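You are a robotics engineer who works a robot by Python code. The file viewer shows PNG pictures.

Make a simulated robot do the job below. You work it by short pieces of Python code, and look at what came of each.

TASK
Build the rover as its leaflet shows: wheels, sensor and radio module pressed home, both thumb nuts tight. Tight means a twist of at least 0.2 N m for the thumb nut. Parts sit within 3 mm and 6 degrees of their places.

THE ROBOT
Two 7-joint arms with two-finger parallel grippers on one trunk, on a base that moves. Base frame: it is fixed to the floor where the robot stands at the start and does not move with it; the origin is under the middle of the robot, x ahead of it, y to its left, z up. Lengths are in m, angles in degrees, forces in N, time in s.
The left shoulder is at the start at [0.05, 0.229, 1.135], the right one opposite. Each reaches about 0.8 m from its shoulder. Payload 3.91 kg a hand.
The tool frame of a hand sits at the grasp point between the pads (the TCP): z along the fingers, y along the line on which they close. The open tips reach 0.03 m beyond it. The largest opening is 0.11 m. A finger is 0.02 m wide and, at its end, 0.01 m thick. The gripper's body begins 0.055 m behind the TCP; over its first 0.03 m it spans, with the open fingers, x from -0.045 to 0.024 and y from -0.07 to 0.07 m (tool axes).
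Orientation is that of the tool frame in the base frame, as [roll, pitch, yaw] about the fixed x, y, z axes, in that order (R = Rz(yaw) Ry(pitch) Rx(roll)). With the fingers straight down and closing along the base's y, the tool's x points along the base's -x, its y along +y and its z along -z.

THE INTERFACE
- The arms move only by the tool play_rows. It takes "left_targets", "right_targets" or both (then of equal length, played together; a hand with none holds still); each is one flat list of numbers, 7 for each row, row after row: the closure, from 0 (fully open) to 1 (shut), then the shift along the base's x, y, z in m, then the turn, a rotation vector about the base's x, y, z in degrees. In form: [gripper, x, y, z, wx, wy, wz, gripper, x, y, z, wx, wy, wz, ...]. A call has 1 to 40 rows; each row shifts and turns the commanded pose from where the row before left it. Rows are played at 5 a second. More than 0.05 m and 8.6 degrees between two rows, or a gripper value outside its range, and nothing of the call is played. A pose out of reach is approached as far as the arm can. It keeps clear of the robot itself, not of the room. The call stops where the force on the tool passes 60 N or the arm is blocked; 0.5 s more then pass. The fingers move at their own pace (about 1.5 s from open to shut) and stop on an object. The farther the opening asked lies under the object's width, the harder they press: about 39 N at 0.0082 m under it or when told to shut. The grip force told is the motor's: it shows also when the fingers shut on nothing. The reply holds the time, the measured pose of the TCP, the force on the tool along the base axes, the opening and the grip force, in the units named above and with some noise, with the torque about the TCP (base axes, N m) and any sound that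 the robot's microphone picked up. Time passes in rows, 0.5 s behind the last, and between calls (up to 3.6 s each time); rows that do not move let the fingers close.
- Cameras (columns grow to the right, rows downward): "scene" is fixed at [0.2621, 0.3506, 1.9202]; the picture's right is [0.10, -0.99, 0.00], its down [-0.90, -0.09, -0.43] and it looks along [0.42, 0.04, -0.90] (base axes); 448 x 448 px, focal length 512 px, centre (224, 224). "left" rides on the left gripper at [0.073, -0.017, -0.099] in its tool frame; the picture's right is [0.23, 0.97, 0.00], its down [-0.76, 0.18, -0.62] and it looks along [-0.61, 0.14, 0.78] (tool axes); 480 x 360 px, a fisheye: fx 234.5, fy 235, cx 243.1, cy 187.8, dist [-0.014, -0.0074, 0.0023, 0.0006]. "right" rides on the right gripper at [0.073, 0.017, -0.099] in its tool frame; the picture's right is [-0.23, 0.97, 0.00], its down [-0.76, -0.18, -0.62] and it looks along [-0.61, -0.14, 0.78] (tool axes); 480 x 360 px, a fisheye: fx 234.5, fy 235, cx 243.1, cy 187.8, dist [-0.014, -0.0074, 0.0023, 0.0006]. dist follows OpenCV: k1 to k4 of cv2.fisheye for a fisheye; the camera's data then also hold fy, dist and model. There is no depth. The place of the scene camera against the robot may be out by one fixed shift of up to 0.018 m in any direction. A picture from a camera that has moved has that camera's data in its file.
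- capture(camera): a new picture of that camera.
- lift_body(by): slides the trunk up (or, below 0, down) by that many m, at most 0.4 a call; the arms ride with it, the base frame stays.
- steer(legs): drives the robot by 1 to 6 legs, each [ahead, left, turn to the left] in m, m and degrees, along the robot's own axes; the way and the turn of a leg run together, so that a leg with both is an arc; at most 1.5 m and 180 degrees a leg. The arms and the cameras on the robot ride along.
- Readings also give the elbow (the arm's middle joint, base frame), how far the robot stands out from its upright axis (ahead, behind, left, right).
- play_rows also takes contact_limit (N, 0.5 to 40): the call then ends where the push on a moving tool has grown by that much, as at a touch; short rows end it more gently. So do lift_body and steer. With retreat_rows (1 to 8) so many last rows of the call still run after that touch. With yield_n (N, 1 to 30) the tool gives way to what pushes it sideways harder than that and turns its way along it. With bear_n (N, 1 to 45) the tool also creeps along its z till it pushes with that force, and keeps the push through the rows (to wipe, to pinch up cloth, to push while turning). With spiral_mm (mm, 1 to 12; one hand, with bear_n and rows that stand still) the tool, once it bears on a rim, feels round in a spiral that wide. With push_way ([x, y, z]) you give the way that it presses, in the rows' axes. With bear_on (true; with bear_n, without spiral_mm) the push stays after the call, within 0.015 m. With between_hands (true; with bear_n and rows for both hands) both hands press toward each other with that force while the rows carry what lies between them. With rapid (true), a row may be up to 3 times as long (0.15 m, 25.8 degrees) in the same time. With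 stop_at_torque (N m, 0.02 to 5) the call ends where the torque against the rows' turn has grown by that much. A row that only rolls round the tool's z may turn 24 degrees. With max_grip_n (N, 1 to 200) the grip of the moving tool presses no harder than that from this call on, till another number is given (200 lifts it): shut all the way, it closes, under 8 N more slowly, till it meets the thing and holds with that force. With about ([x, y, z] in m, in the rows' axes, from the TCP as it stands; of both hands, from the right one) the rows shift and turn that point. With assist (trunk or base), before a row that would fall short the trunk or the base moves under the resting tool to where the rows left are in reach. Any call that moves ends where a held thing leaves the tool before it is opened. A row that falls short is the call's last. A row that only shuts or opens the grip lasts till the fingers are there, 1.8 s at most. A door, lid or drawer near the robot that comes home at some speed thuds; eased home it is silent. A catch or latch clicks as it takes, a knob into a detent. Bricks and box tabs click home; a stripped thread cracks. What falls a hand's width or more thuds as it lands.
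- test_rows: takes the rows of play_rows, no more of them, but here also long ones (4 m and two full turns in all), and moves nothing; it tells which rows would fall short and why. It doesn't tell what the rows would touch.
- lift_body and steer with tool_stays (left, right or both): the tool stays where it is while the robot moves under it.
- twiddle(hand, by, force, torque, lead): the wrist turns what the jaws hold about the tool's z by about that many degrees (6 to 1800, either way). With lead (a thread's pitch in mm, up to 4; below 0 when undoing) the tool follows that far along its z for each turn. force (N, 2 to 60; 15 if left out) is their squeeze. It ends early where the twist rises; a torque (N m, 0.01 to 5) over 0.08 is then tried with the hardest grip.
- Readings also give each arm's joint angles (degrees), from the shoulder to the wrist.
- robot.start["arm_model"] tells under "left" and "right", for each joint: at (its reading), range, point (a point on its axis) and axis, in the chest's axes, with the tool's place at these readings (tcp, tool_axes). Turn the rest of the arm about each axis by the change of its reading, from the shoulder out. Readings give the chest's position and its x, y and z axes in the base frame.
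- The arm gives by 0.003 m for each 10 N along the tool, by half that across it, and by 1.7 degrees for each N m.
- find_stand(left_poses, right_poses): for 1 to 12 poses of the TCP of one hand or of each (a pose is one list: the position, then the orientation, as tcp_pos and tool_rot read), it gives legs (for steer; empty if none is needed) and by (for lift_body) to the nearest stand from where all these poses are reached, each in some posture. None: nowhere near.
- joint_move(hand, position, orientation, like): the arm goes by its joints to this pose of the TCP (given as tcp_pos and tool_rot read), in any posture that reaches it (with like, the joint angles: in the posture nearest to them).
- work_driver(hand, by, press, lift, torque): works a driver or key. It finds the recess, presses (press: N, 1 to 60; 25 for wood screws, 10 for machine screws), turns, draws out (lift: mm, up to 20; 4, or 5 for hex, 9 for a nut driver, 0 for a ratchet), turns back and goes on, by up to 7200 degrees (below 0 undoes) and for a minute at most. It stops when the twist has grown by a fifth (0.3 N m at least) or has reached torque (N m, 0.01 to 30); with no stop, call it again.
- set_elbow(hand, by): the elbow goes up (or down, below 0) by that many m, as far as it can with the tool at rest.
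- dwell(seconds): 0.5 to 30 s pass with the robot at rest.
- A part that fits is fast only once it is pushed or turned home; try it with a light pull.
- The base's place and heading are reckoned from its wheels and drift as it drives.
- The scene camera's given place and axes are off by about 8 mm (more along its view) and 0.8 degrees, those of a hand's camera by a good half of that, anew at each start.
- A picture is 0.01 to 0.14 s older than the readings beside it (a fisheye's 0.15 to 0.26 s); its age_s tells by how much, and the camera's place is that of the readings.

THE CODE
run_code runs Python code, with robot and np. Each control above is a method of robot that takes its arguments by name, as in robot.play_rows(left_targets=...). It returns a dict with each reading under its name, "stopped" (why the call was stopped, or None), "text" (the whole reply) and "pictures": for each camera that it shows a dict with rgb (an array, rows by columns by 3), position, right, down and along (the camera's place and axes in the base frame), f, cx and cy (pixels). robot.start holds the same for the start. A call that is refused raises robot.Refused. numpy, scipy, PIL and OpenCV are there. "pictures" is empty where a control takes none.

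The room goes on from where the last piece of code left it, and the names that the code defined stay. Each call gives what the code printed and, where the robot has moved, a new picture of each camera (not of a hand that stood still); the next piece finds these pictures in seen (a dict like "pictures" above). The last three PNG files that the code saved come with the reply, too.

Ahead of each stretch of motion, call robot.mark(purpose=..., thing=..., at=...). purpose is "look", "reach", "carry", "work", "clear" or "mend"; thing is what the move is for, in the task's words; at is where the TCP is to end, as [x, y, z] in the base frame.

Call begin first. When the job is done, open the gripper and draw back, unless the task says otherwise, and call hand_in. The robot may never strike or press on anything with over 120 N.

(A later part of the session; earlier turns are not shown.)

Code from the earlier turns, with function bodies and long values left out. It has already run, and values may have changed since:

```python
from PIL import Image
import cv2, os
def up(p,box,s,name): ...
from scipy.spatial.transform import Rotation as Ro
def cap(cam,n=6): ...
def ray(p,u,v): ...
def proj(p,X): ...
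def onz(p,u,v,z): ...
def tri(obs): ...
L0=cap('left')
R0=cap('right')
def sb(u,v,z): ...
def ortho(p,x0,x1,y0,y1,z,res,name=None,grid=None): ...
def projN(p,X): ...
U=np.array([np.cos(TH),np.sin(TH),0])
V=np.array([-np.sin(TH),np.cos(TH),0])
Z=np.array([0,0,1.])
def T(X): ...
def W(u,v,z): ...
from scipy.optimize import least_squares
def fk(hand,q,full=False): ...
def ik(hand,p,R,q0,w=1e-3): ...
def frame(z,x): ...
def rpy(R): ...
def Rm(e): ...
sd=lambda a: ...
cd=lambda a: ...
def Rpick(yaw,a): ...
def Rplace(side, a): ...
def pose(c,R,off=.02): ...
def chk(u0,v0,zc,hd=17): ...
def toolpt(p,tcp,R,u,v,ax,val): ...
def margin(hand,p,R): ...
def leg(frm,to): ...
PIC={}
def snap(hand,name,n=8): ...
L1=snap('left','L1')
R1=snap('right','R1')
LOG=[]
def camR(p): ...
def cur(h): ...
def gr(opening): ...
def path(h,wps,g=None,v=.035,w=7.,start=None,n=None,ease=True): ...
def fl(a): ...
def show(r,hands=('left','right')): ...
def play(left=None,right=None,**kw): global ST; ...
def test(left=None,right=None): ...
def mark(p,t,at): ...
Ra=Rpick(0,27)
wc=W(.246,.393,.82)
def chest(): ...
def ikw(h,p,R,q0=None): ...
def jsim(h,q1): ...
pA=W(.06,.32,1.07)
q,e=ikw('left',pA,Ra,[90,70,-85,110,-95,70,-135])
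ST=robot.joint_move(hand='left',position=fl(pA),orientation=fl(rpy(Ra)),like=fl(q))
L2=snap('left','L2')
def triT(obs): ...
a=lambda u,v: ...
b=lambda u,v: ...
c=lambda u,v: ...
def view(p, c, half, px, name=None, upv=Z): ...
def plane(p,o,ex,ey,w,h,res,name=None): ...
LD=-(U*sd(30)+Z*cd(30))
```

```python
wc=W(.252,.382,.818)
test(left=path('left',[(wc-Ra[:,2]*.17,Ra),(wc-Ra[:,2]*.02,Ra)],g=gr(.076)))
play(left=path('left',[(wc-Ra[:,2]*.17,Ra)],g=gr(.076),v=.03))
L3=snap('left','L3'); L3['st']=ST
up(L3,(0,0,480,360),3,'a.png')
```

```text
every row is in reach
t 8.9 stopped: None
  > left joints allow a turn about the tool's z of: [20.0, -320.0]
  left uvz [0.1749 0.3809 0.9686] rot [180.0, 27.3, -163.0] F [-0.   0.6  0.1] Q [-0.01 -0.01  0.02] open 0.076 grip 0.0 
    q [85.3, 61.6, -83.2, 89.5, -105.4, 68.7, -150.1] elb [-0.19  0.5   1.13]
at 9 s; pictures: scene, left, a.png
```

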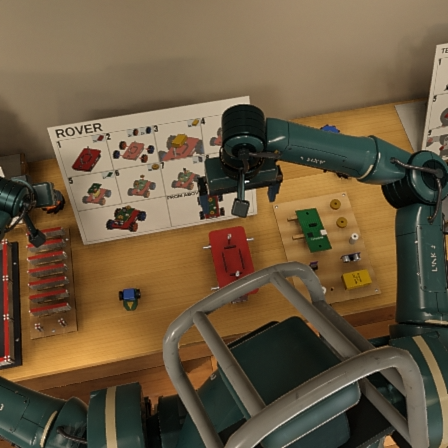

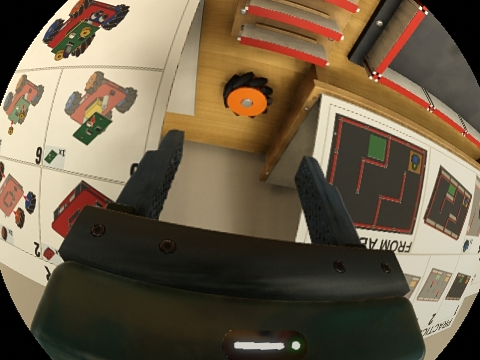

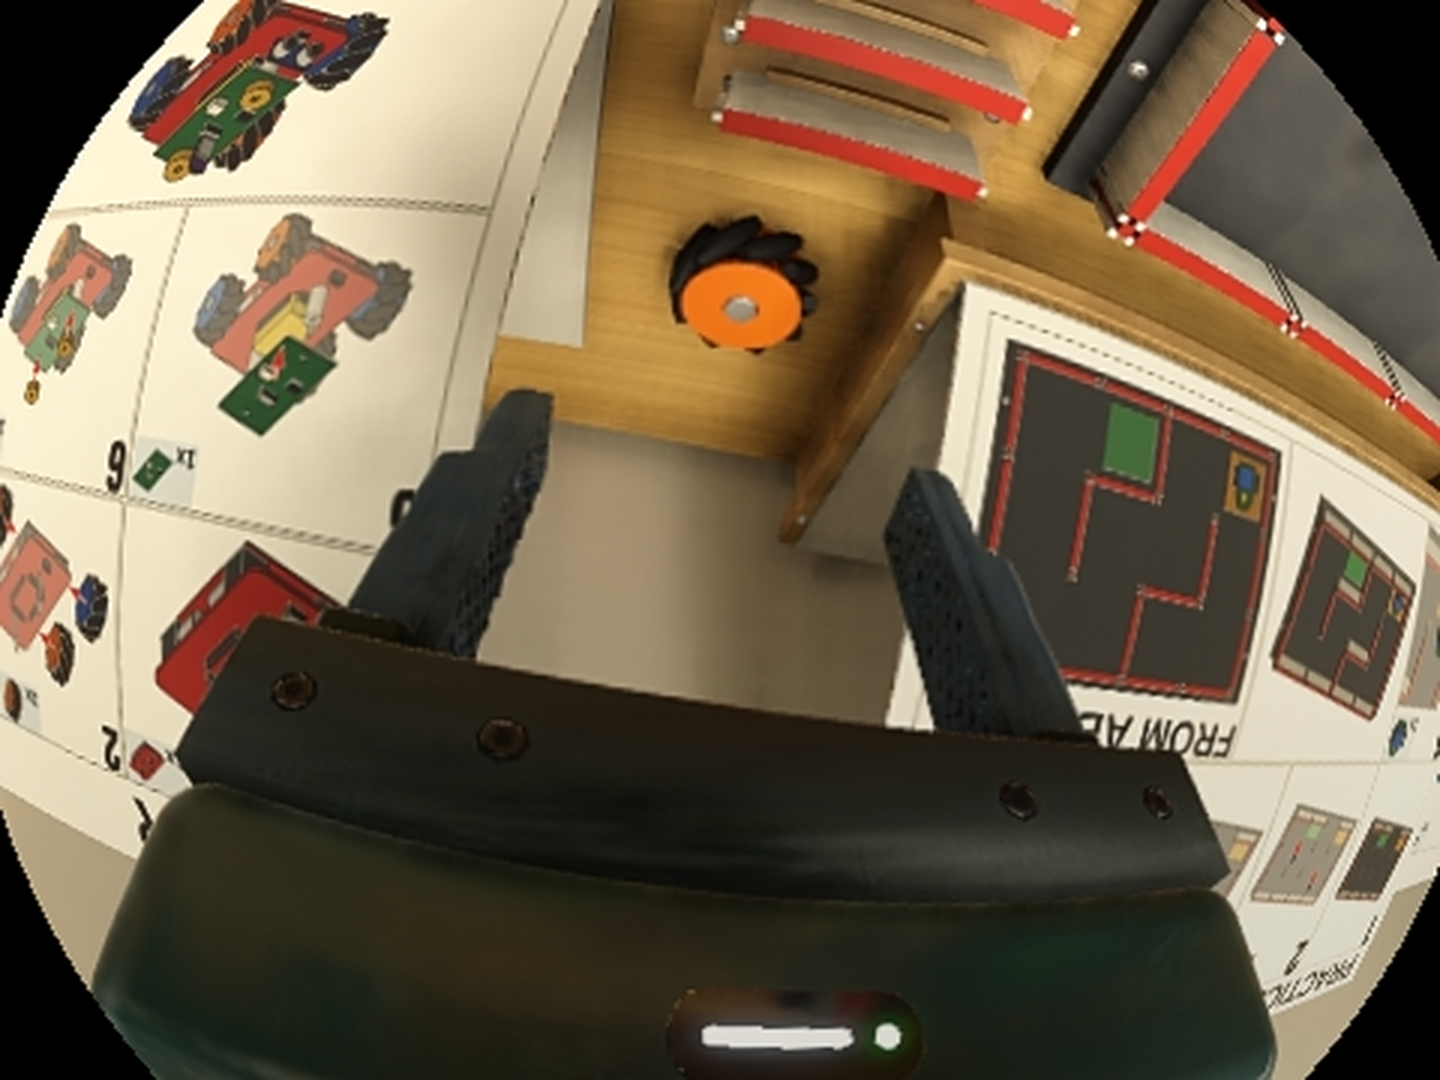

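```python
def tiles(items,name,s=10,half=20,cols=3,gamma=1.,pts=None):
    ims=[]
    for k,(p,u,v) in enumerate(items):
        u0=int(round(u))-half; v0=int(round(v))-half
        im=np.array(Image.fromarray(p['rgb']).crop((u0,v0,u0+2*half,v0+2*half)).resize((2*half*s,2*half*s),Image.BICUBIC))
        im=np.ascontiguousarray((255*(im/255.)**gamma).astype(np.uint8))
        st=5 if half<=15 else 10
        for g in range(-(-u0//st)*st,u0+2*half,st):
            cv2.putText(im,str(g),((g-u0)*s-10,10),0,.35,(0,255,255),1)
            for h in range(-(-v0//st)*st,v0+2*half,st): cv2.circle(im,((g-u0)*s,(h-v0)*s),1,(0,255,255),-1)
        for h in range(-(-v0//st)*st,v0+2*half,st): cv2.putText(im,str(h),(0,(h-v0)*s+4),0,.35,(0,255,255),1)
        if pts is not None:
            for (x,y) in pts[k]: cv2.drawMarker(im,(int((x-u0)*s),int((y-v0)*s)),(255,0,255),cv2.MARKER_CROSS,9,1)
        im[:,-1]=255; im[-1]=255; ims.append(im)
    while len(ims)%cols: ims.append(np.zeros_like(ims[0]))
    Image.fromarray(np.vstack([np.hstack(ims[i:i+cols]) for i in range(0,len(ims),cols)])).save(name)
tiles([(L0,143,143),(L0,335,178),(L3,166,147),(L3,315,173)],'a.png',s=10,half=28,cols=2,gamma=.6)
tiles([(R0,148,177),(R0,346,140)],'b.png',s=10,half=28,cols=2,gamma=.6)
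tiles([(L2,271,113),(L3,248,96)],'c.png',s=10,half=30,cols=2,gamma=.6)
```

```text
at 9 s; pictures: a.png, b.png, c.png
```

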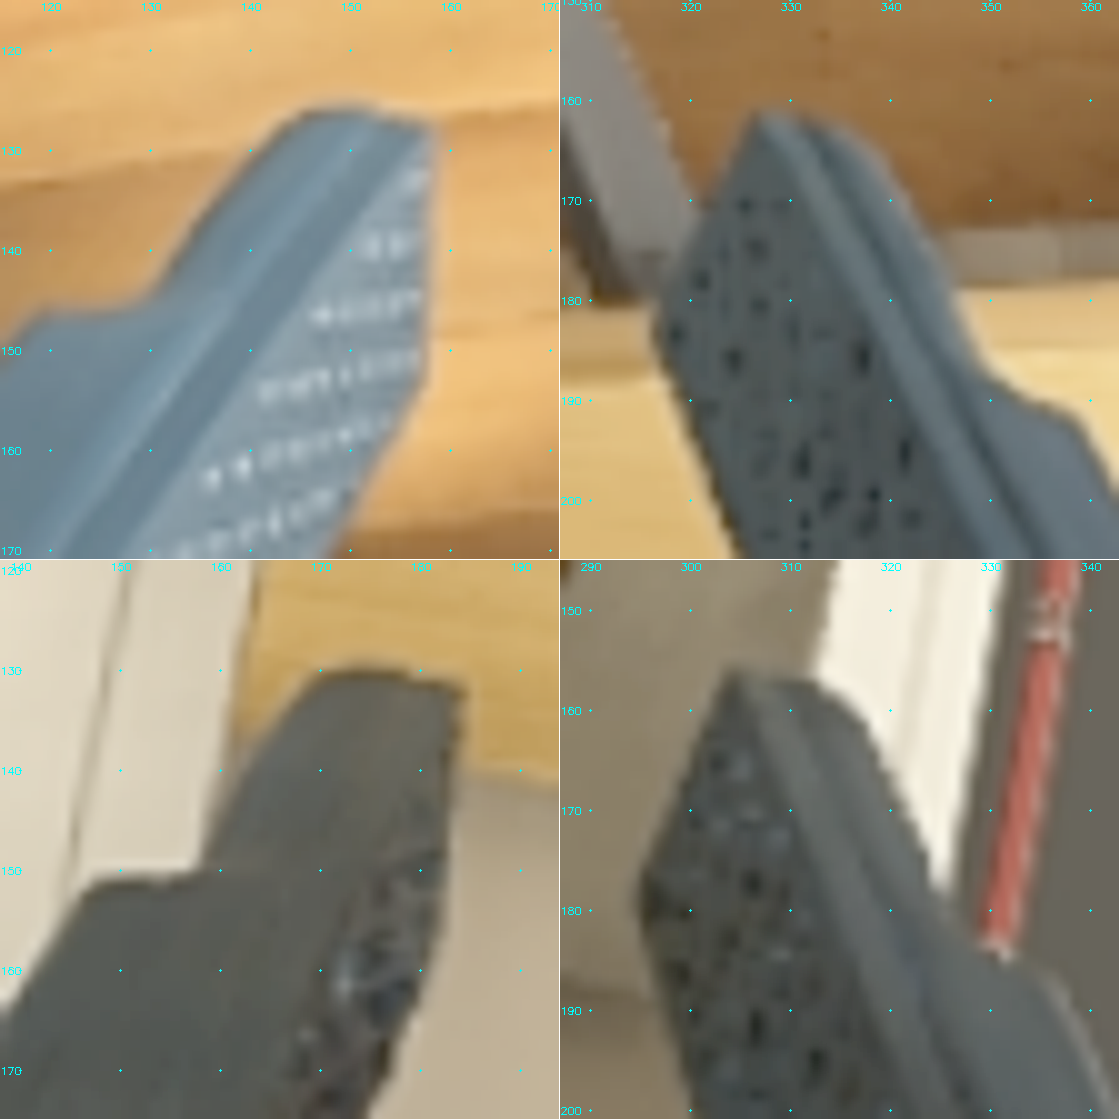

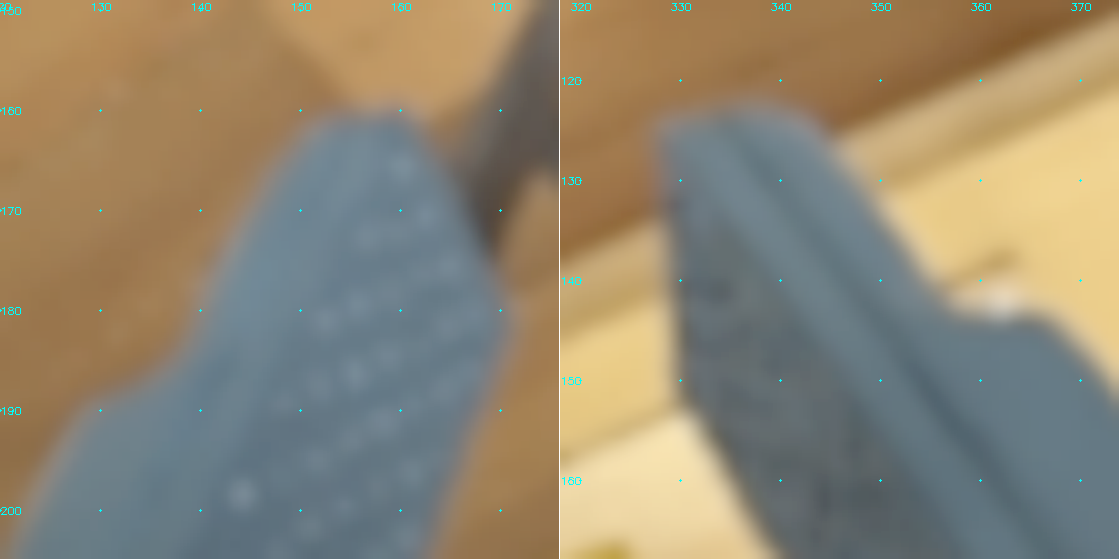

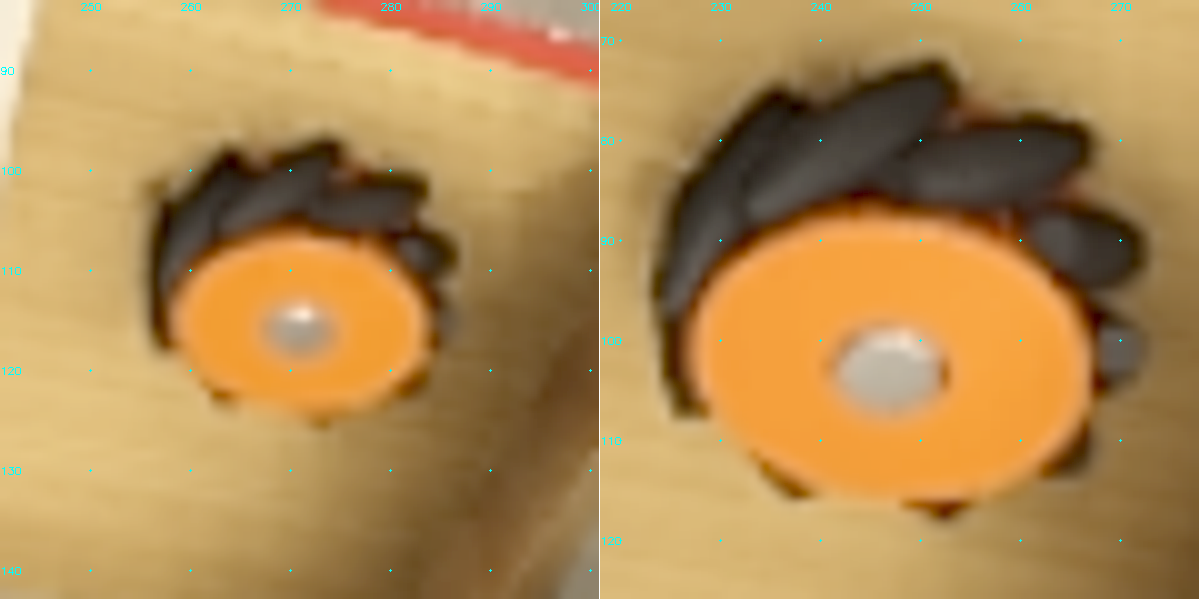

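```python
L0['st']=robot.start;R0['st']=robot.start;L0['hand']='left';R0['hand']='right'
for p in (L2,L3):
    s=p['st'];h='left';R=Rm(s[h+'_tool_rot']); print(h,R.T@(p['position']-np.array(s[h+'_tcp_pos'])),rpy(R.T@camR(p)))
MT={'left':np.array([.073,-.017,-.099]),'right':np.array([.073,.017,-.099])}
MR={'left':Rm([-38.57,0,76.89]),'right':Rm([-38.57,0,103.11])}
FO={'left':[(.11,-1,1,158.7,127.0),(.11,-1,-1,157.6,153.7),(.11,1,1,326.2,161),(.11,1,-1,315.8,182.3),(.076,-1,1,184.8,131.3),(.076,-1,-1,182,158.7),(.076,1,1,303.8,155.6),(.076,1,-1,294.5,178.7)],
'right':[(.11,-1,1,161.3,159.3),(.11,-1,-1,171.8,181),(.11,1,1,327.7,123.7),(.11,1,-1,329.6,152)]}
INTR={k:L0[k] for k in ('f','fy','cx','cy','dist','model')}
def camtool(h,x):
    R=Ro.from_rotvec(np.radians(x[3:6])).as_matrix()@MR[h]
    return dict(INTR,position=MT[h]+x[:3]/1000,right=R[:,0],down=R[:,1],along=R[:,2])
def fres(h,x,w,zt=.03):
    o=np.array(FO[h]); X=np.c_[o[:,2]*w,o[:,1]*o[:,0]/2,np.full(len(o),zt)]
    return (projN(camtool(h,x),X)-o[:,3:]).ravel()
s=least_squares(lambda x:np.r_[fres('left',x[:6],x[12]/1000)/.5,fres('right',x[6:12],x[12]/1000)/.7,x[:3]/4,x[3:6]/.4,x[6:9]/4,x[9:12]/.4],np.r_[np.zeros(12),10])
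print(s.x.round(2),s.fun.round(1))
CAL={'left':s.x[:6],'right':s.x[6:12]}
def toolof(p):
    h=p['hand']; R=camR(p)@MR[h].T; return p['position']-R@MT[h],R
def cc(p,x=None):
    h=p['hand']; t,R=toolof(p); c=camtool(h,CAL[h] if x is None else x)
    return dict(INTR,rgb=p['rgb'],position=t+R@c['position'],right=R@c['right'],down=R@c['down'],along=R@c['along'])
a=lambda u,v:(cc(L1),u/3,20+v/3); b=lambda u,v:(cc(L2),u/3,v/3); c=lambda u,v:(cc(R1),u/3,v/3); d=lambda u,v:(cc(L3),u/3,v/3)
print('lfBL',triT([a(768,508),b(757,134),c(1216,318)]))
print('lfBR',triT([a(277,423),b(116,117),c(654,406)]))
print('maze lf',triT([a(896,630),b(952,341),c(1354,404),d(966,282)]))
print('shelf',triT([b(944,316),d(946,241)]),triT([b(826,500),d(780,540)]))
print('lastwall R',triT([a(806,578),b(816,244),c(1268,376),d(717,117)]))
print('lastwall L',triT([a(899,594),b(963,287),c(1341,370),d(982,191)]))
print('wheel cap',triT([(cc(L2),270.9,116),(cc(L3),246.8,103.3)]),'disc',triT([(cc(L2),270.9,115.4),(cc(L3),247.0,102.4)]))
```

```text
left [ 0.0739 -0.0196 -0.0981] [-38.5869   0.1135  76.8478]
left [ 0.0732 -0.0172 -0.0982] [-38.5078  -0.0387  76.8974]
[ 0.8  -0.24  1.8  -0.23  0.05  0.27 -0.02 -0.54  0.23  0.08  0.07  0.07  9.62] [-0.4  0.6 -0.2  0.2  0.7 -0.5 -0.2  1.6  0.4  0.3  0.6 -1.4  0.1 -0.7 -1.2  0.  -0.3 -0.4  0.2  0.5  0.5  1.3 -0.5 -1.4  0.2 -0.1  0.5 -0.6  0.1
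  0.7 -0.  -0.1  0.1  0.2  0.2  0.2]
lfBL (array([0.1307, 0.3213, 0.8041]), [array([-0.1,  0.3]), array([ 0.3, -0.7]), array([-0. ,  0.2])])
lfBR (array([ 0.1358, -0.0995,  0.7958]), [array([ 0.4, -0.4]), array([-0.5, -0.3]), array([0.2, 1. ])])
maze lf (array([0.1869, 0.4436, 0.8605]), [array([ 0.1, -0.2]), array([-0.1, -0.8]), array([0.3, 0.5]), array([-0.3,  0.2])])
shelf (array([0.1777, 0.4344, 0.8554]), [array([-0.4, -0. ]), array([0.8, 0. ])]) (array([0.3797, 0.4372, 0.8554]), [array([0.3, 0.3]), array([-0.4, -0.4])])
lastwall R (array([0.1717, 0.3628, 0.8307]), [array([-0.1, -0.3]), array([-0.3, -1.1]), array([0.5, 0.9]), array([0.4, 0.1])])
lastwall L (array([0.1679, 0.4433, 0.8374]), [array([ 0.3, -0.2]), array([-0.4, -0.6]), array([0.2, 0.3]), array([-0.4,  0.3])])
wheel cap (array([0.258 , 0.3874, 0.8241]), [array([ 0. , -0.1]), array([-0. ,  0.1])]) disc (array([0.2587, 0.3875, 0.8219]), [array([ 0. , -0.1]), array([-0.1,  0.1])])
at 9 s; pictures: none, as the robot has not moved
```

```python
def hit(p,u,v,o,n):
    d=ray(p,u,v); return p['position']+d*((o-p['position'])@n)/(d@n)
ct=camtool('left',CAL['left'])
for uv in [(145,126.5),(130,145),(118.5,146.3),(84,190),(338,165),(350,188),(358,191)]:
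    print(uv,hit(ct,*uv,np.array([.0096,0,0]),np.array([1.,0,0])))
LN=-U*cd(30)+Z*sd(30)
print('rover edge',[T(hit(*x,W(.1307,.32,.802),LN)) for x in (d(487,380),d(520,235),d(603,10),b(652,685),b(700,425))])
print('maze edge',[T(hit(*x,W(.1869,.4436,.8605),LN)) for x in (d(886,725),d(938,465),b(877,722),b(915,525))])
for z in (.82,.824,.828):
    print(z,T(onz(cc(L3),247,102.4,z)),T(onz(cc(L3),226.5,100,z)),T(onz(cc(L3),267.5,104.5,z)),T(onz(cc(L3),223,94,z-.01)),T(onz(cc(L3),272.6,100,z-.015)))
print(T(toolof(L3)[0]))
```

```text
(145, 126.5) [ 0.0096 -0.0635  0.0285]
(130, 145) [ 0.0096 -0.0635  0.0048]
(118.5, 146.3) [ 0.0096 -0.0692  0.0019]
(84, 190) [ 0.0096 -0.0697 -0.0345]
(338, 165) [0.0096 0.0635 0.0281]
(350, 188) [0.0096 0.0628 0.0031]
(358, 191) [0.0096 0.0684 0.0018]
rover edge [array([0.1997, 0.3218, 0.9215]), array([0.1811, 0.3215, 0.8892]), array([0.1441, 0.3242, 0.8252]), array([0.2683, 0.3211, 1.0403]), array([0.2078, 0.3219, 0.9356])]
maze edge [array([0.2533, 0.4446, 0.9755]), array([0.2149, 0.4437, 0.909 ]), array([0.2896, 0.442 , 1.0384]), array([0.2372, 0.4399, 0.9477])]
0.82 [0.2604 0.3878 0.82  ] [0.2633 0.3637 0.82  ] [0.2562 0.4116 0.82  ] [0.2641 0.358  0.81  ] [0.2607 0.419  0.805 ]
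0.824 [0.2565 0.3873 0.824 ] [0.2594 0.3637 0.824 ] [0.2524 0.4107 0.824 ] [0.2603 0.3581 0.814 ] [0.2571 0.4179 0.809 ]
0.828 [0.2526 0.3868 0.828 ] [0.2554 0.3637 0.828 ] [0.2486 0.4097 0.828 ] [0.2565 0.3582 0.818 ] [0.2535 0.4169 0.813 ]
[0.175  0.3807 0.9677]
at 9 s; pictures: none, as the robot has not moved
```

```python
def cur(h):
    p=dict(robot.capture(camera=h)['pictures'][h],hand=h); t,R=toolof(p)
    return t,R
def stp(hand,name,n=8):
    p=snap(hand,name,n); p['st']=ST; t,R=toolof(p); print(name,'tool by camera',T(t),rpy(R).round(2),'diff',(R.T@(t-np.array(ST[hand+'_tcp_pos']))*1000).round(1)); return p
Ra=Rpick(.75,27); wc=W(.2565,.3835,.812)
play(left=path('left',[(wc-Ra[:,2]*.085,Ra)],g=gr(.071),v=.018))
L4=stp('left','L4'); print(T(wc-Ra[:,2]*.085))
up(L4,(0,0,480,360),3,'a.png')
```

```text
t 10.9 stopped: None
  > left joints allow a turn about the tool's z of: [20.0, -330.0]
  left uvz [0.2169 0.385  0.8891] rot [-179.9, 27.1, -162.0] F [-0.5  0.4  0.5] Q [-0.03 -0.01 -0.01] open 0.0708 grip 0.1 
    q [77.8, 53.3, -85.0, 75.1, -107.6, 58.8, -153.3] elb [-0.15  0.48  1.09]
L4 tool by camera [0.2165 0.3844 0.8881] [-179.87   27.03 -161.95] diff [ 0.9 -0.5  0.7]
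[0.2179 0.383  0.8877]
at 11 s; pictures: scene, left, a.png
```

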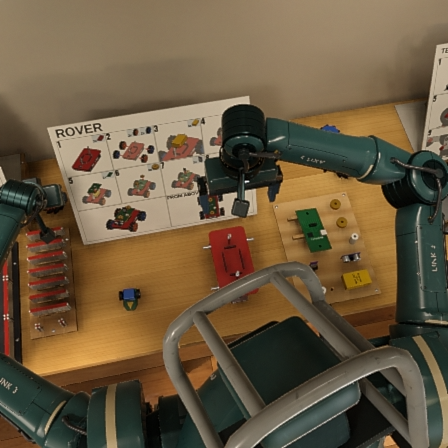

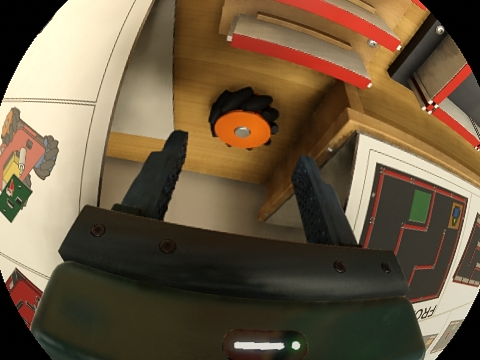

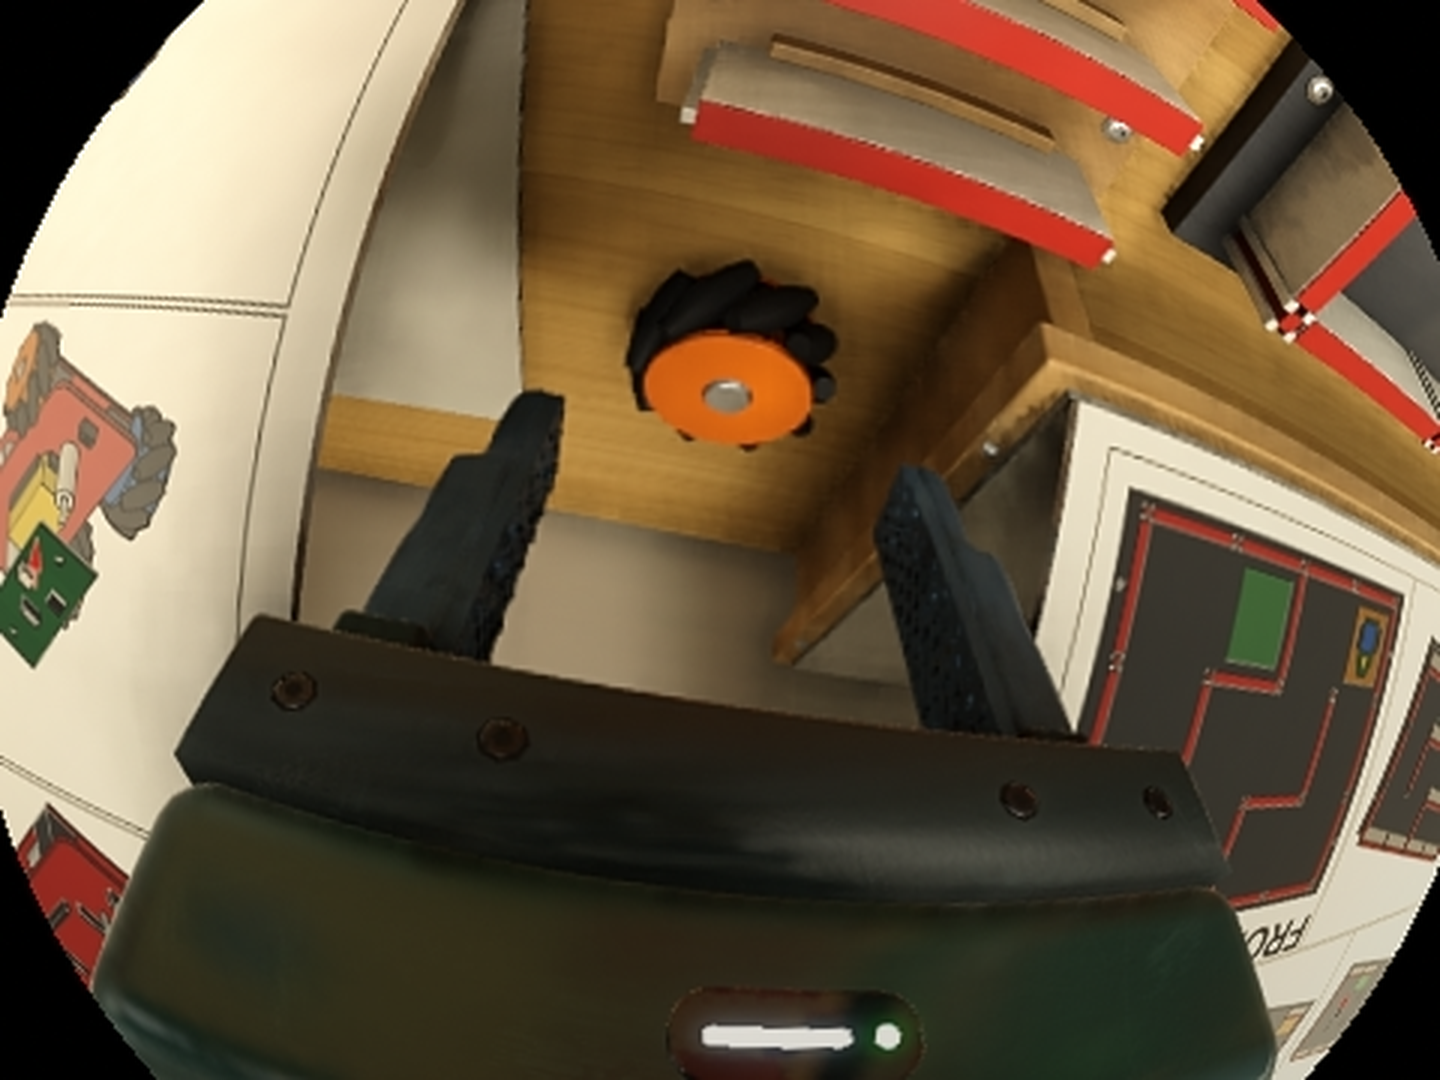

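```python
for h,sg in (('left',-1),('right',1)):
    new=np.array([.0734,sg*.0174,-.0985]); CAL[h][:3]-=(new-MT[h])*1000; MT[h]=new
e=lambda u,v:(cc(L4),u/3,v/3)
print('maze lf',triT([a(896,630),b(952,341),d(966,282),e(1073,397)]))
print('shelf',triT([b(944,316),d(946,241),e(1043,323)]),triT([b(826,500),d(780,540),e(773,660)]))
print('lastwall R',triT([a(806,578),b(816,244),d(717,117),e(688,115)]))
print('lastwall L',triT([a(899,594),b(963,287),d(982,191),e(1108,256)]))
print('screw',triT([b(1060,207),d(1138,69),e(1321,90)]))
print('wheel cap',triT([(cc(L2),270.9,116),(cc(L3),246.8,103.3),e(728,397)]))
def edgepts(p,seed,fn,rmax,n=48,rmin=.3):
    # subpixel boundary of a colour region around seed; fn maps rgb->score
    sc=fn(p['rgb'].astype(np.float32)).astype(np.float32); out=[]
    for an in np.arange(n)*2*np.pi/n:
        rr=np.arange(rmax*rmin,rmax,.1); x=seed[0]+rr*np.cos(an); y=seed[1]+rr*np.sin(an)
        s=cv2.remap(sc,(x-.5).astype(np.float32)[None],(y-.5).astype(np.float32)[None],cv2.INTER_LINEAR)[0]
        k=np.argmax(s); hi=np.percentile(s[s>s[k]*.7],40); lo=s[k:].min(); j=np.where(s[k:]<(hi+lo)/2)[0]
        if len(j): out.append((x[k+j[0]],y[k+j[0]]))
    return np.array(out)
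def circfit(obs,c0,r0,n=Z,fixr=None,fixn=None):
    rays=[(p['position'],np.array([ray(p,*q) for q in pts]),p['f']) for p,pts in obs]
    def f(x):
        o=[]
        for o_,D,ff in rays:
            t=((x[:3]-o_)@n)/(D@n); X=o_+D*t[:,None]; o.append((np.linalg.norm(X-x[:3],axis=1)-x[3])/t*ff)
        if fixr: o.append([(x[3]-fixr)*1e6])
        if fixn is not None: o.append([(x[:3]@n-fixn)*1e6])
        return np.concatenate(o)
    s=least_squares(f,np.r_[c0,r0],loss='soft_l1',f_scale=.3,x_scale=.001); return s.x[:3],s.x[3],np.median(abs(s.fun))
org=lambda I:I[...,0]-I[...,1]
E2=edgepts(L2,(271,115.5),org,17);E3=edgepts(L3,(247,102.4),org,25);E4=edgepts(L4,(242.7,130),org,34)
for ob in ([(cc(L2),E2),(cc(L3),E3),(cc(L4),E4)],[(cc(L3),E3),(cc(L4),E4)]):
    X,r_,er=circfit(ob,W(.2565,.387,.824),.024); print(T(X),r_,er)
X,r_,er=circfit([(cc(L4),E4)],X,.024,fixn=X[2]); print(T(X),r_,er)
print([T(onz(*x,.855)) for x in (e(1045,358),e(900,515),e(773,660))],[T(onz(*x,.847)) for x in (e(1043,323),e(920,465))])
```

```text
maze lf (array([0.1952, 0.449 , 0.8516]), [array([ 0.1, -0.7]), array([-0.1, -1. ]), array([-0.5,  0.8]), array([0., 4.])])
shelf (array([0.1951, 0.4453, 0.8317]), [array([-0.5, -1.6]), array([0.6, 0.4]), array([0.3, 3.5])]) (array([0.3888, 0.4396, 0.8508]), [array([-0.1,  0.4]), array([-0.4, -0.7]), array([0.6, 0.3])])
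lastwall R (array([0.1676, 0.3621, 0.8375]), [array([0.3, 0.2]), array([-0.2, -0.8]), array([-0.7, -0.9]), array([0.6, 2.9])])
lastwall L (array([0.1675, 0.4431, 0.8381]), [array([ 0.2, -0.3]), array([-0.6, -0.8]), array([-0.7, -0.2]), array([1.5, 3.8])])
screw (array([0.114 , 0.4817, 0.8081]), [array([-0.4, -0.9]), array([-0.3, -0.3]), array([1.3, 2.6])])
wheel cap (array([0.2658, 0.3888, 0.8165]), [array([-0.5, -0.5]), array([ 0.1, -0.2]), array([0.9, 1.4])])
[0.2709 0.3891 0.8102] 0.025838676704488507 0.49768896608124735
[0.2713 0.3889 0.8096] 0.025962296926114077 0.37437861481783274
[0.2712 0.3887 0.8096] 0.02619949329733178 0.46466609878037407
[array([0.1818, 0.4321, 0.855 ]), array([0.2456, 0.4314, 0.855 ]), array([0.3751, 0.4352, 0.855 ])] [array([0.1805, 0.4325, 0.847 ]), array([0.2341, 0.4317, 0.847 ])]
at 11 s; pictures: none, as the robot has not moved
```

```python
L4b=stp('left','L4b'); print(L4['age_s'],L4b['age_s'],L4['position'],L4b['position'],seen['left']['position'])
def flow(p,q,pts):
    g1=cv2.cvtColor(p['rgb'],cv2.COLOR_RGB2GRAY);g2=cv2.cvtColor(q['rgb'],cv2.COLOR_RGB2GRAY)
    P=np.array(pts,np.float32).reshape(-1,1,2); Q,_,_=cv2.calcOpticalFlowPyrLK(g1,g2,P,None,winSize=(15,15)); return (Q-P).reshape(-1,2)
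print(flow(L4,L4b,[(358,132),(229,38),(369,85),(243,132),(168,246)]))
print(flow(seen['left'],L4b,[(358,132),(229,38),(369,85),(243,132),(168,246)]))
```

```text
L4b tool by camera [0.2166 0.3848 0.8887] [-179.87   27.03 -161.95] diff [ 0.5 -0.1  0.2]
0.209 0.209 [0.6672 0.7529 0.9431] [0.6672 0.7529 0.9431] [0.6672 0.7529 0.9431]
[[ 0.0478  0.0097]
 [ 0.02   -0.0236]
 [ 0.0478 -0.0461]
 [ 0.0214 -0.006 ]
 [-0.0015 -0.0105]]
[[ 0.0702  0.0102]
 [ 0.0225 -0.0423]
 [ 0.077  -0.0741]
 [ 0.0506 -0.0208]
 [-0.0189 -0.0214]]
at 11 s; pictures: none, as the robot has not moved
```

```python
ST=robot.dwell(seconds=.5); show(ST,['left'])
L4b=stp('left','L4b'); print(L4b['age_s'],L4['position'],L4b['position'])
print(flow(L4,L4b,[(358,132),(229,38),(369,85),(243,132),(168,246)]))
R1b=stp('right','R1b'); print(R1['position'],R1b['position']); print(flow(R1,R1b,[(240,44),(130,47),(405,106),(190,215)]))
```

```text
t 11.4 stopped: None
  left uvz [0.217  0.3851 0.889 ] rot [-179.9, 27.1, -161.9] F [-0.5  0.1  0.6] Q [ 0.03 -0.03  0.  ] open 0.0708 grip 0.0 
    q [77.8, 53.3, -85.0, 75.1, -107.7, 58.7, -153.2] elb [-0.15  0.48  1.09]
L4b tool by camera [0.2166 0.3849 0.8886] [-179.86   27.05 -161.9 ] diff [ 0.5 -0.2  0.2]
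0.184 [0.6672 0.7529 0.9431] [0.6672 0.7529 0.943 ]
[[1.5697 2.1029]
 [0.2107 0.7538]
 [1.7424 1.4426]
 [0.0506 1.2241]
 [0.1696 0.0965]]
R1b tool by camera [ 0.0152 -0.0177  1.1325] [ 179.95    0.04 -163.04] diff [ 0.1 -0.9  0.3]
[0.6163 0.3546 1.2309] [0.6164 0.3547 1.231 ]
[[-0.8377 -0.3382]
 [-0.5718 -0.4113]
 [-1.9492  5.4511]
 [-0.4682 -0.1098]]
at 11 s; pictures: scene
```

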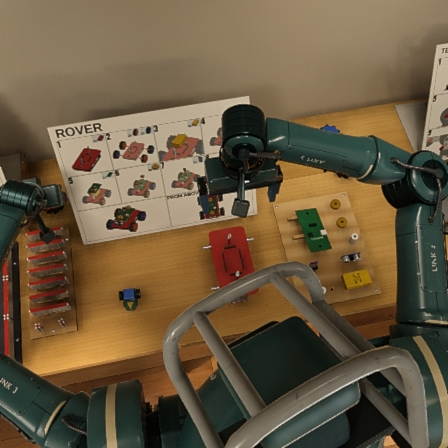

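```python
def sh(pts): 
    pts=np.array(pts)/3; return pts+flow(L4,L4b,pts)
p4=sh([(1073,397),(773,660),(688,115),(1108,256),(1321,90),(728,397),(1197,143),(991,449)])
obs={'maze':[('L1',896/3,20+630/3),('L2',952/3,341/3),('L3',966/3,282/3),('L4b',*p4[0]),('R1b',1354/3-.5,404/3-.2)],
'sh':[('L2',826/3,500/3),('L3',780/3,540/3),('L4b',*p4[1])],
'wR':[('L1',806/3,20+578/3),('L2',816/3,244/3),('L3',717/3,117/3),('L4b',*p4[2])],
'wL':[('L1',899/3,20+594/3),('L2',963/3,287/3),('L3',982/3,191/3),('L4b',*p4[3])],
'scr':[('L2',1060/3,207/3),('L3',1138/3,69/3),('L4b',*p4[4])],
'cap':[('L2',270.9,116),('L3',246.8,103.3),('L4b',*p4[5])],
'w2':[('L1',913/3,20+566/3),('L2',988/3,245/3),('L3',1026/3,114/3),('L4b',*p4[6])],
'scr2':[('L3',920/3,326/3),('L4b',*p4[7])],
'BL':[('L1',768/3,20+508/3),('L2',757/3,134/3),('R1b',1216/3-.6,318/3-.2)],
'BR':[('L1',277/3,20+423/3),('L2',116/3,117/3),('R1b',654/3-.7,406/3-.2)]}
names=list(obs); CC={k:cc(PIC[k]) for k in ('L1','L2','L3','L4b','R1b')}
X0=np.array([tri([(CC[k],u,v) for k,u,v in obs[n]])[0] for n in names])
d3=toolof(L3)[0]-toolof(L2)[0]; d3/=np.linalg.norm(d3)
def f(x):
    off={'L1':np.r_[x[:2],0]/1000,'L2':x[2:5]/1000,'L3':-d3*x[5]/1000,'L4b':0,'R1b':0}; o=[x[:2]/2,x[2:5]/3,[(x[5]-4)/1.5]]
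    for i,n in enumerate(names):
        for k,u,v in obs[n]: o.append((proj(CC[k],X0[i]+x[6+3*i:9+3*i]/1000-off[k])-[u,v])/.4)
    return np.concatenate(o)
s=least_squares(f,np.zeros(6+3*len(names))); print(s.x[:6],np.sqrt(np.mean(s.fun**2)))
for i,n in enumerate(names): print(n,T(X0[i]+s.x[6+3*i:9+3*i]/1000))
E4=edgepts(L4b,(242.7,131),org,34)
for rr in (.023,.024,.025):
    X,r_,er=circfit([(cc(L4b),E4)],X,.024,fixr=rr); print(T(X),r_,er)
for z in (.852,.855,.858): print([T(onz(cc(L4b),*x,z)) for x in sh([(1045,358),(900,515),(773,660)])])
up(L4b,(190,60,400,250),6,'a.png')
```

```text
[-2.4129 -1.4715 -3.5559 -3.283   1.8259  3.7001] 0.7234752698066892
maze [0.192  0.4478 0.853 ]
sh [0.3847 0.4382 0.8538]
wR [0.1683 0.3616 0.8345]
wL [0.1679 0.4447 0.8349]
scr [0.1128 0.4835 0.8056]
cap [0.2635 0.3878 0.8182]
w2 [0.1361 0.4444 0.835 ]
scr2 [0.2186 0.4438 0.8504]
BL [0.13   0.3203 0.8028]
BR [ 0.1328 -0.1002  0.7982]
[0.2509 0.3864 0.8272] 0.022999999999992488 0.42261524205114953
[0.2572 0.3873 0.8222] 0.023999999999993117 0.42261678197299773
[0.2635 0.3881 0.8172] 0.024999999999993684 0.42261680829812376
[array([0.1851, 0.436 , 0.852 ]), array([0.2504, 0.4338, 0.852 ]), array([0.3897, 0.4395, 0.852 ])]
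[array([0.1825, 0.4337, 0.855 ]), array([0.2456, 0.4315, 0.855 ]), array([0.3803, 0.437 , 0.855 ])]
[array([0.1798, 0.4313, 0.858 ]), array([0.2408, 0.4293, 0.858 ]), array([0.3708, 0.4345, 0.858 ])]
at 11 s; pictures: a.png
```

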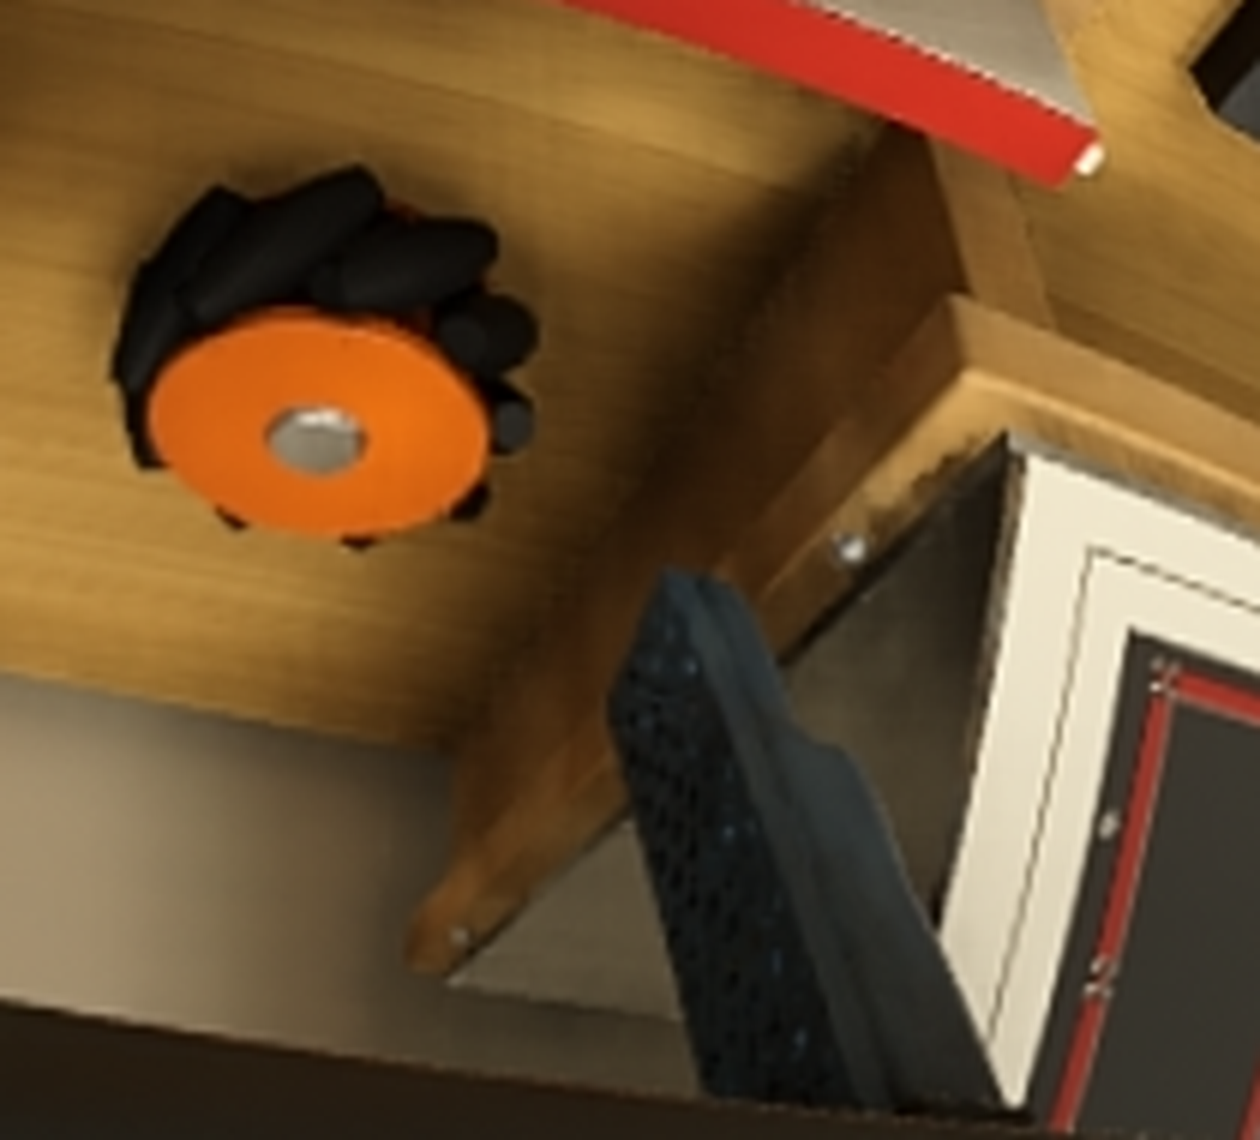

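```python
def still(rows,n=2): return np.vstack([rows]+[np.r_[rows[-1,0],np.zeros(6)]]*n)
wc=W(.260,.3848,.810)
play(left=still(path('left',[(wc-Ra[:,2]*.027,Ra)],v=.012)),contact_limit=4)
L5=stp('left','L5'); print(T(wc-Ra[:,2]*.027))
up(L5,(0,0,480,360),3,'a.png')
```

```text
t 14.6 stopped: None
  > left joints allow a turn about the tool's z of: [10.0, -340.0]
  left uvz [0.2495 0.384  0.8345] rot [-180.0, 27.1, -162.6] F [-0.2  0.2  0.5] Q [-0.   -0.01  0.03] open 0.0708 grip 0.0 
    q [73.2, 44.6, -85.2, 59.9, -106.0, 52.2, -160.0] elb [-0.12  0.44  1.07]
L5 tool by camera [0.2492 0.3846 0.8337] [-179.87   27.11 -162.52] diff [0.6 0.6 0.6]
[0.2477 0.3846 0.8341]
at 15 s; pictures: scene, left, a.png
```

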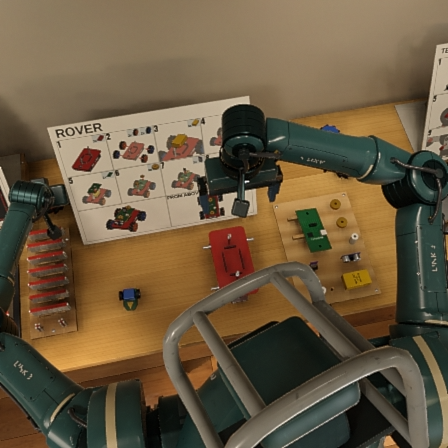

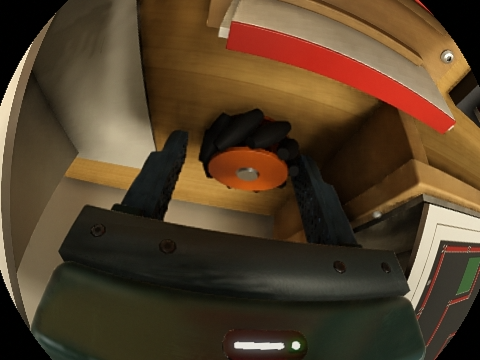

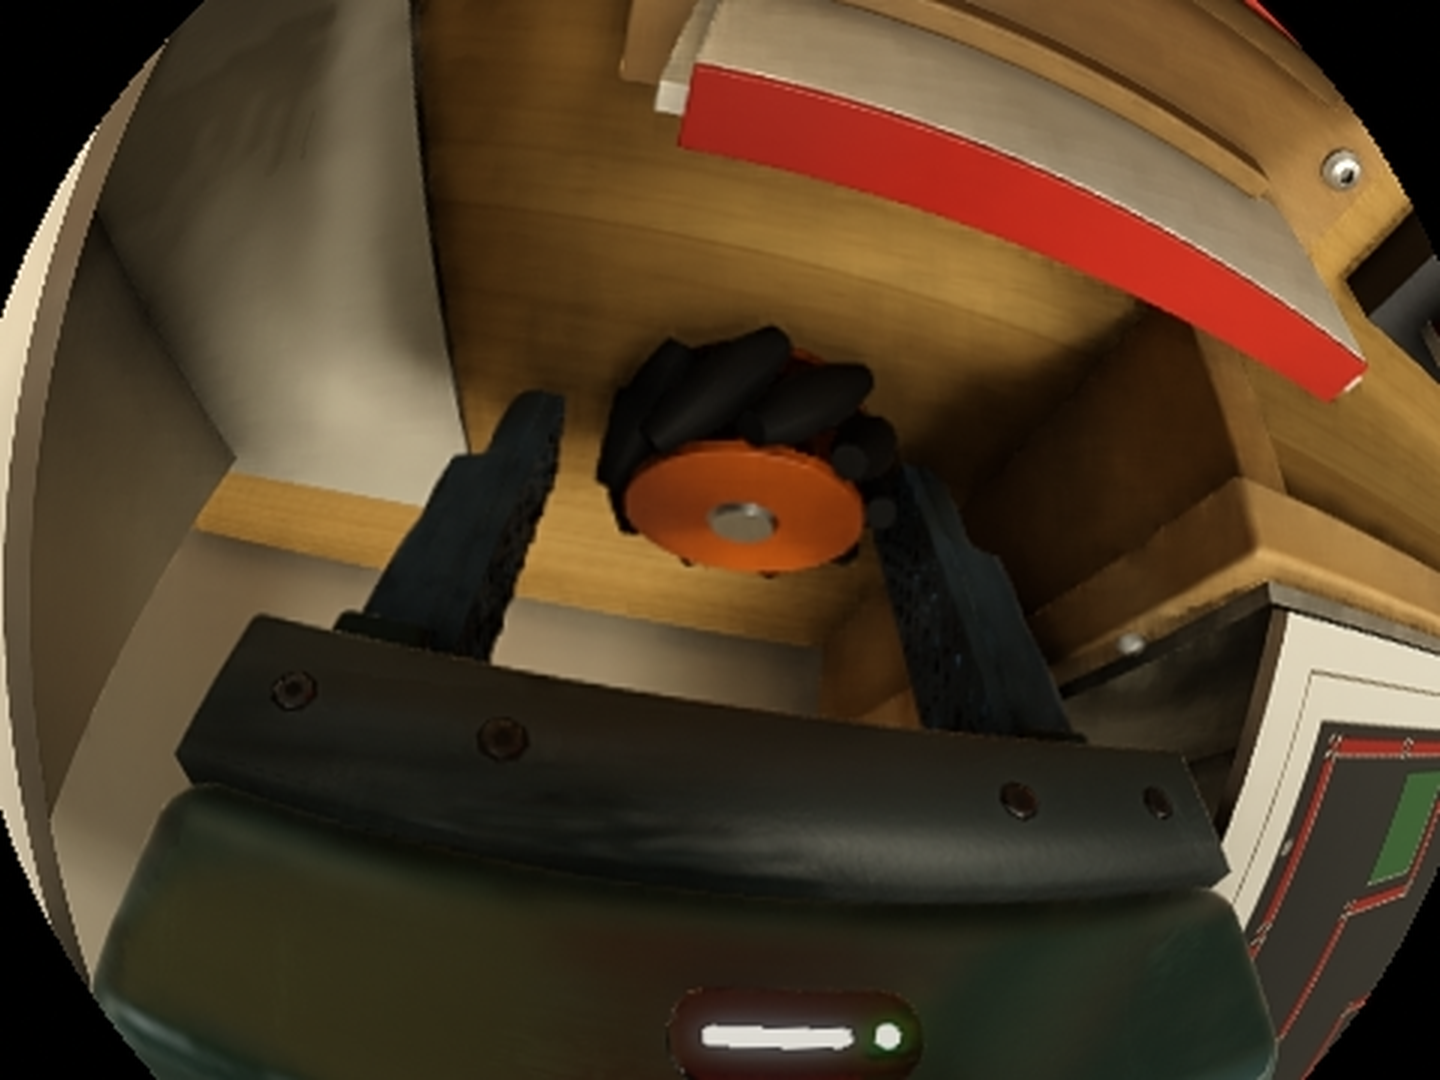

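```python
E5=edgepts(L5,(248,169),org,48)
X,r_,er=circfit([(cc(L4b),E4),(cc(L5),E5)],X,.024); print(T(X),r_,er)
t,R=toolof(L5); print('in tool',R.T@(X-t))
g=lambda u,v:(cc(L5),u/3,v/3)
print('cap',triT([(cc(L4b),190+317/6,60+443/6),g(742,524)]))
p4=sh([(656,101),(338,395),(790,552),(692,139),(1090,268),(1118,129)])
for n,q,w in zip(['rack corner','plate','table back','red1','red2','scr'],p4,[(618,77),(233,473),(820,646),(678,145),(1331,401),(1343,171)]): print(n,triT([(cc(L4b),*q),g(*w)]))
print('shelf',triT([(cc(L4b),190+949/6,60+292/6),g(1239,477)]),triT([(cc(L4b),190+851/6,60+549/6),g(1131,644)]))
tiles([(L5,250,152)],'a.png',s=8,half=60,cols=1,gamma=.5,pts=[E5])
```

```text
[0.2592 0.3882 0.8203] 0.02487527332191627 1.1202166919293144
in tool [-0.0028  0.0035  0.0165]
cap (array([0.2591, 0.3877, 0.8218]), [array([ 0.4, -0. ]), array([-0.6,  0. ])])
rack corner (array([0.1802, 0.3538, 0.809 ]), [array([ 0.5, -0.6]), array([-0.8,  1.1])])
plate (array([0.3009, 0.2541, 0.8133]), [array([-1.3, -2.5]), array([1.8, 3.1])])
table back (array([0.3814, 0.4424, 0.8016]), [array([ 1.6, -0.5]), array([-2. ,  0.5])])
red1 (array([0.191 , 0.3624, 0.8047]), [array([-0. , -0.2]), array([0.1, 0.3])])
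red2 (array([0.1696, 0.4403, 0.8385]), [array([ 0.2, -0.6]), array([-0.5,  1. ])])
scr (array([0.1511, 0.4462, 0.8074]), [array([0. , 0.1]), array([ 0. , -0.2])])
shelf (array([0.1855, 0.4376, 0.8408]), [array([ 0.2, -0.2]), array([-0.3,  0.4])]) (array([0.2156, 0.4418, 0.8524]), [array([ 0.2, -0.2]), array([-0.3,  0.2])])
at 15 s; pictures: a.png
```

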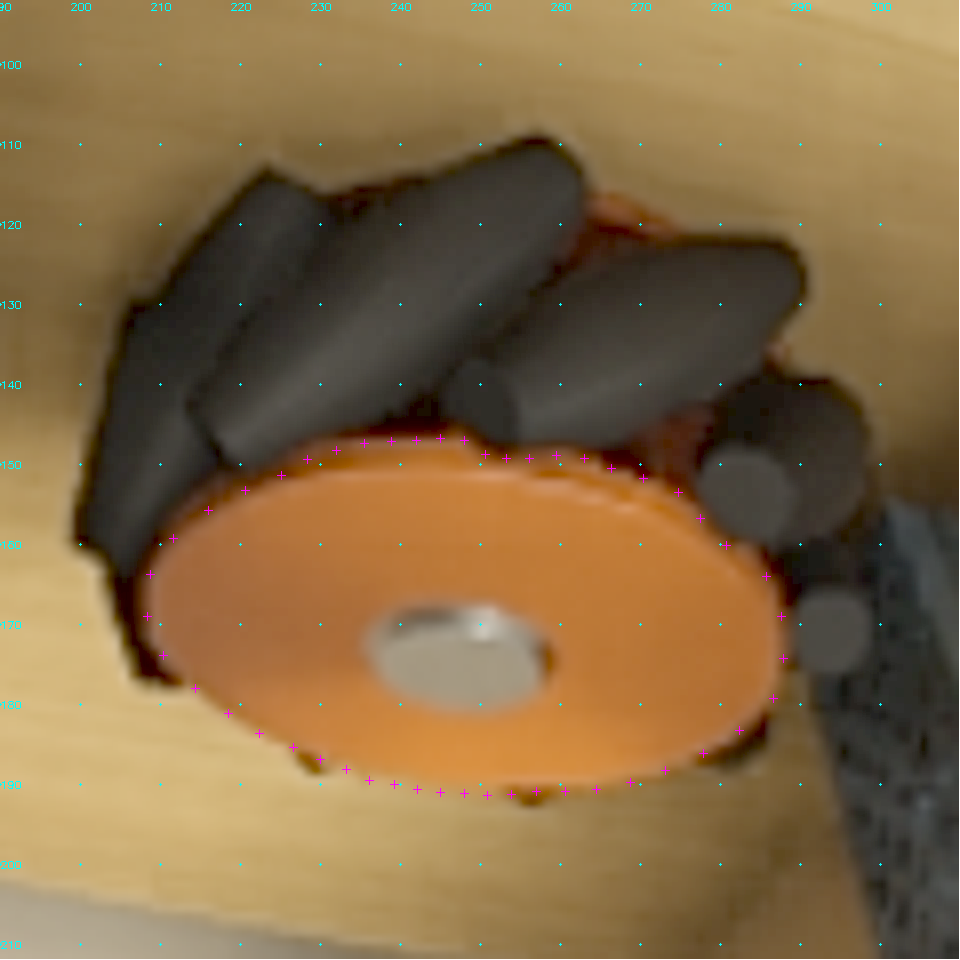

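```python
def griprow(g,n=1): return np.array([[g,0,0,0,0,0,0.]]*n)
play(left=griprow(1,2))
L6=stp('left','L6')
tiles([(R1b,244,65)],'a.png',s=9,half=56,cols=1,gamma=.8)
tiles([(L1,113,118)],'b.png',s=10,half=46,cols=1,gamma=.8)
```

```text
t 15.6 stopped: None
  > left joints allow a turn about the tool's z of: [10.0, -340.0]
  left uvz [0.2496 0.384  0.8345] rot [-180.0, 27.1, -162.6] F [ 0.4 -0.7 -0.8] Q [-0.01  0.06  0.01] open 0.0573 grip 38.9 
    q [73.2, 44.6, -85.1, 59.9, -105.9, 52.2, -160.1] elb [-0.12  0.44  1.07]
L6 tool by camera [0.2493 0.3847 0.8337] [-179.85   27.07 -162.52] diff [0.6 0.7 0.6]
at 16 s; pictures: scene, left, a.png, b.png
```

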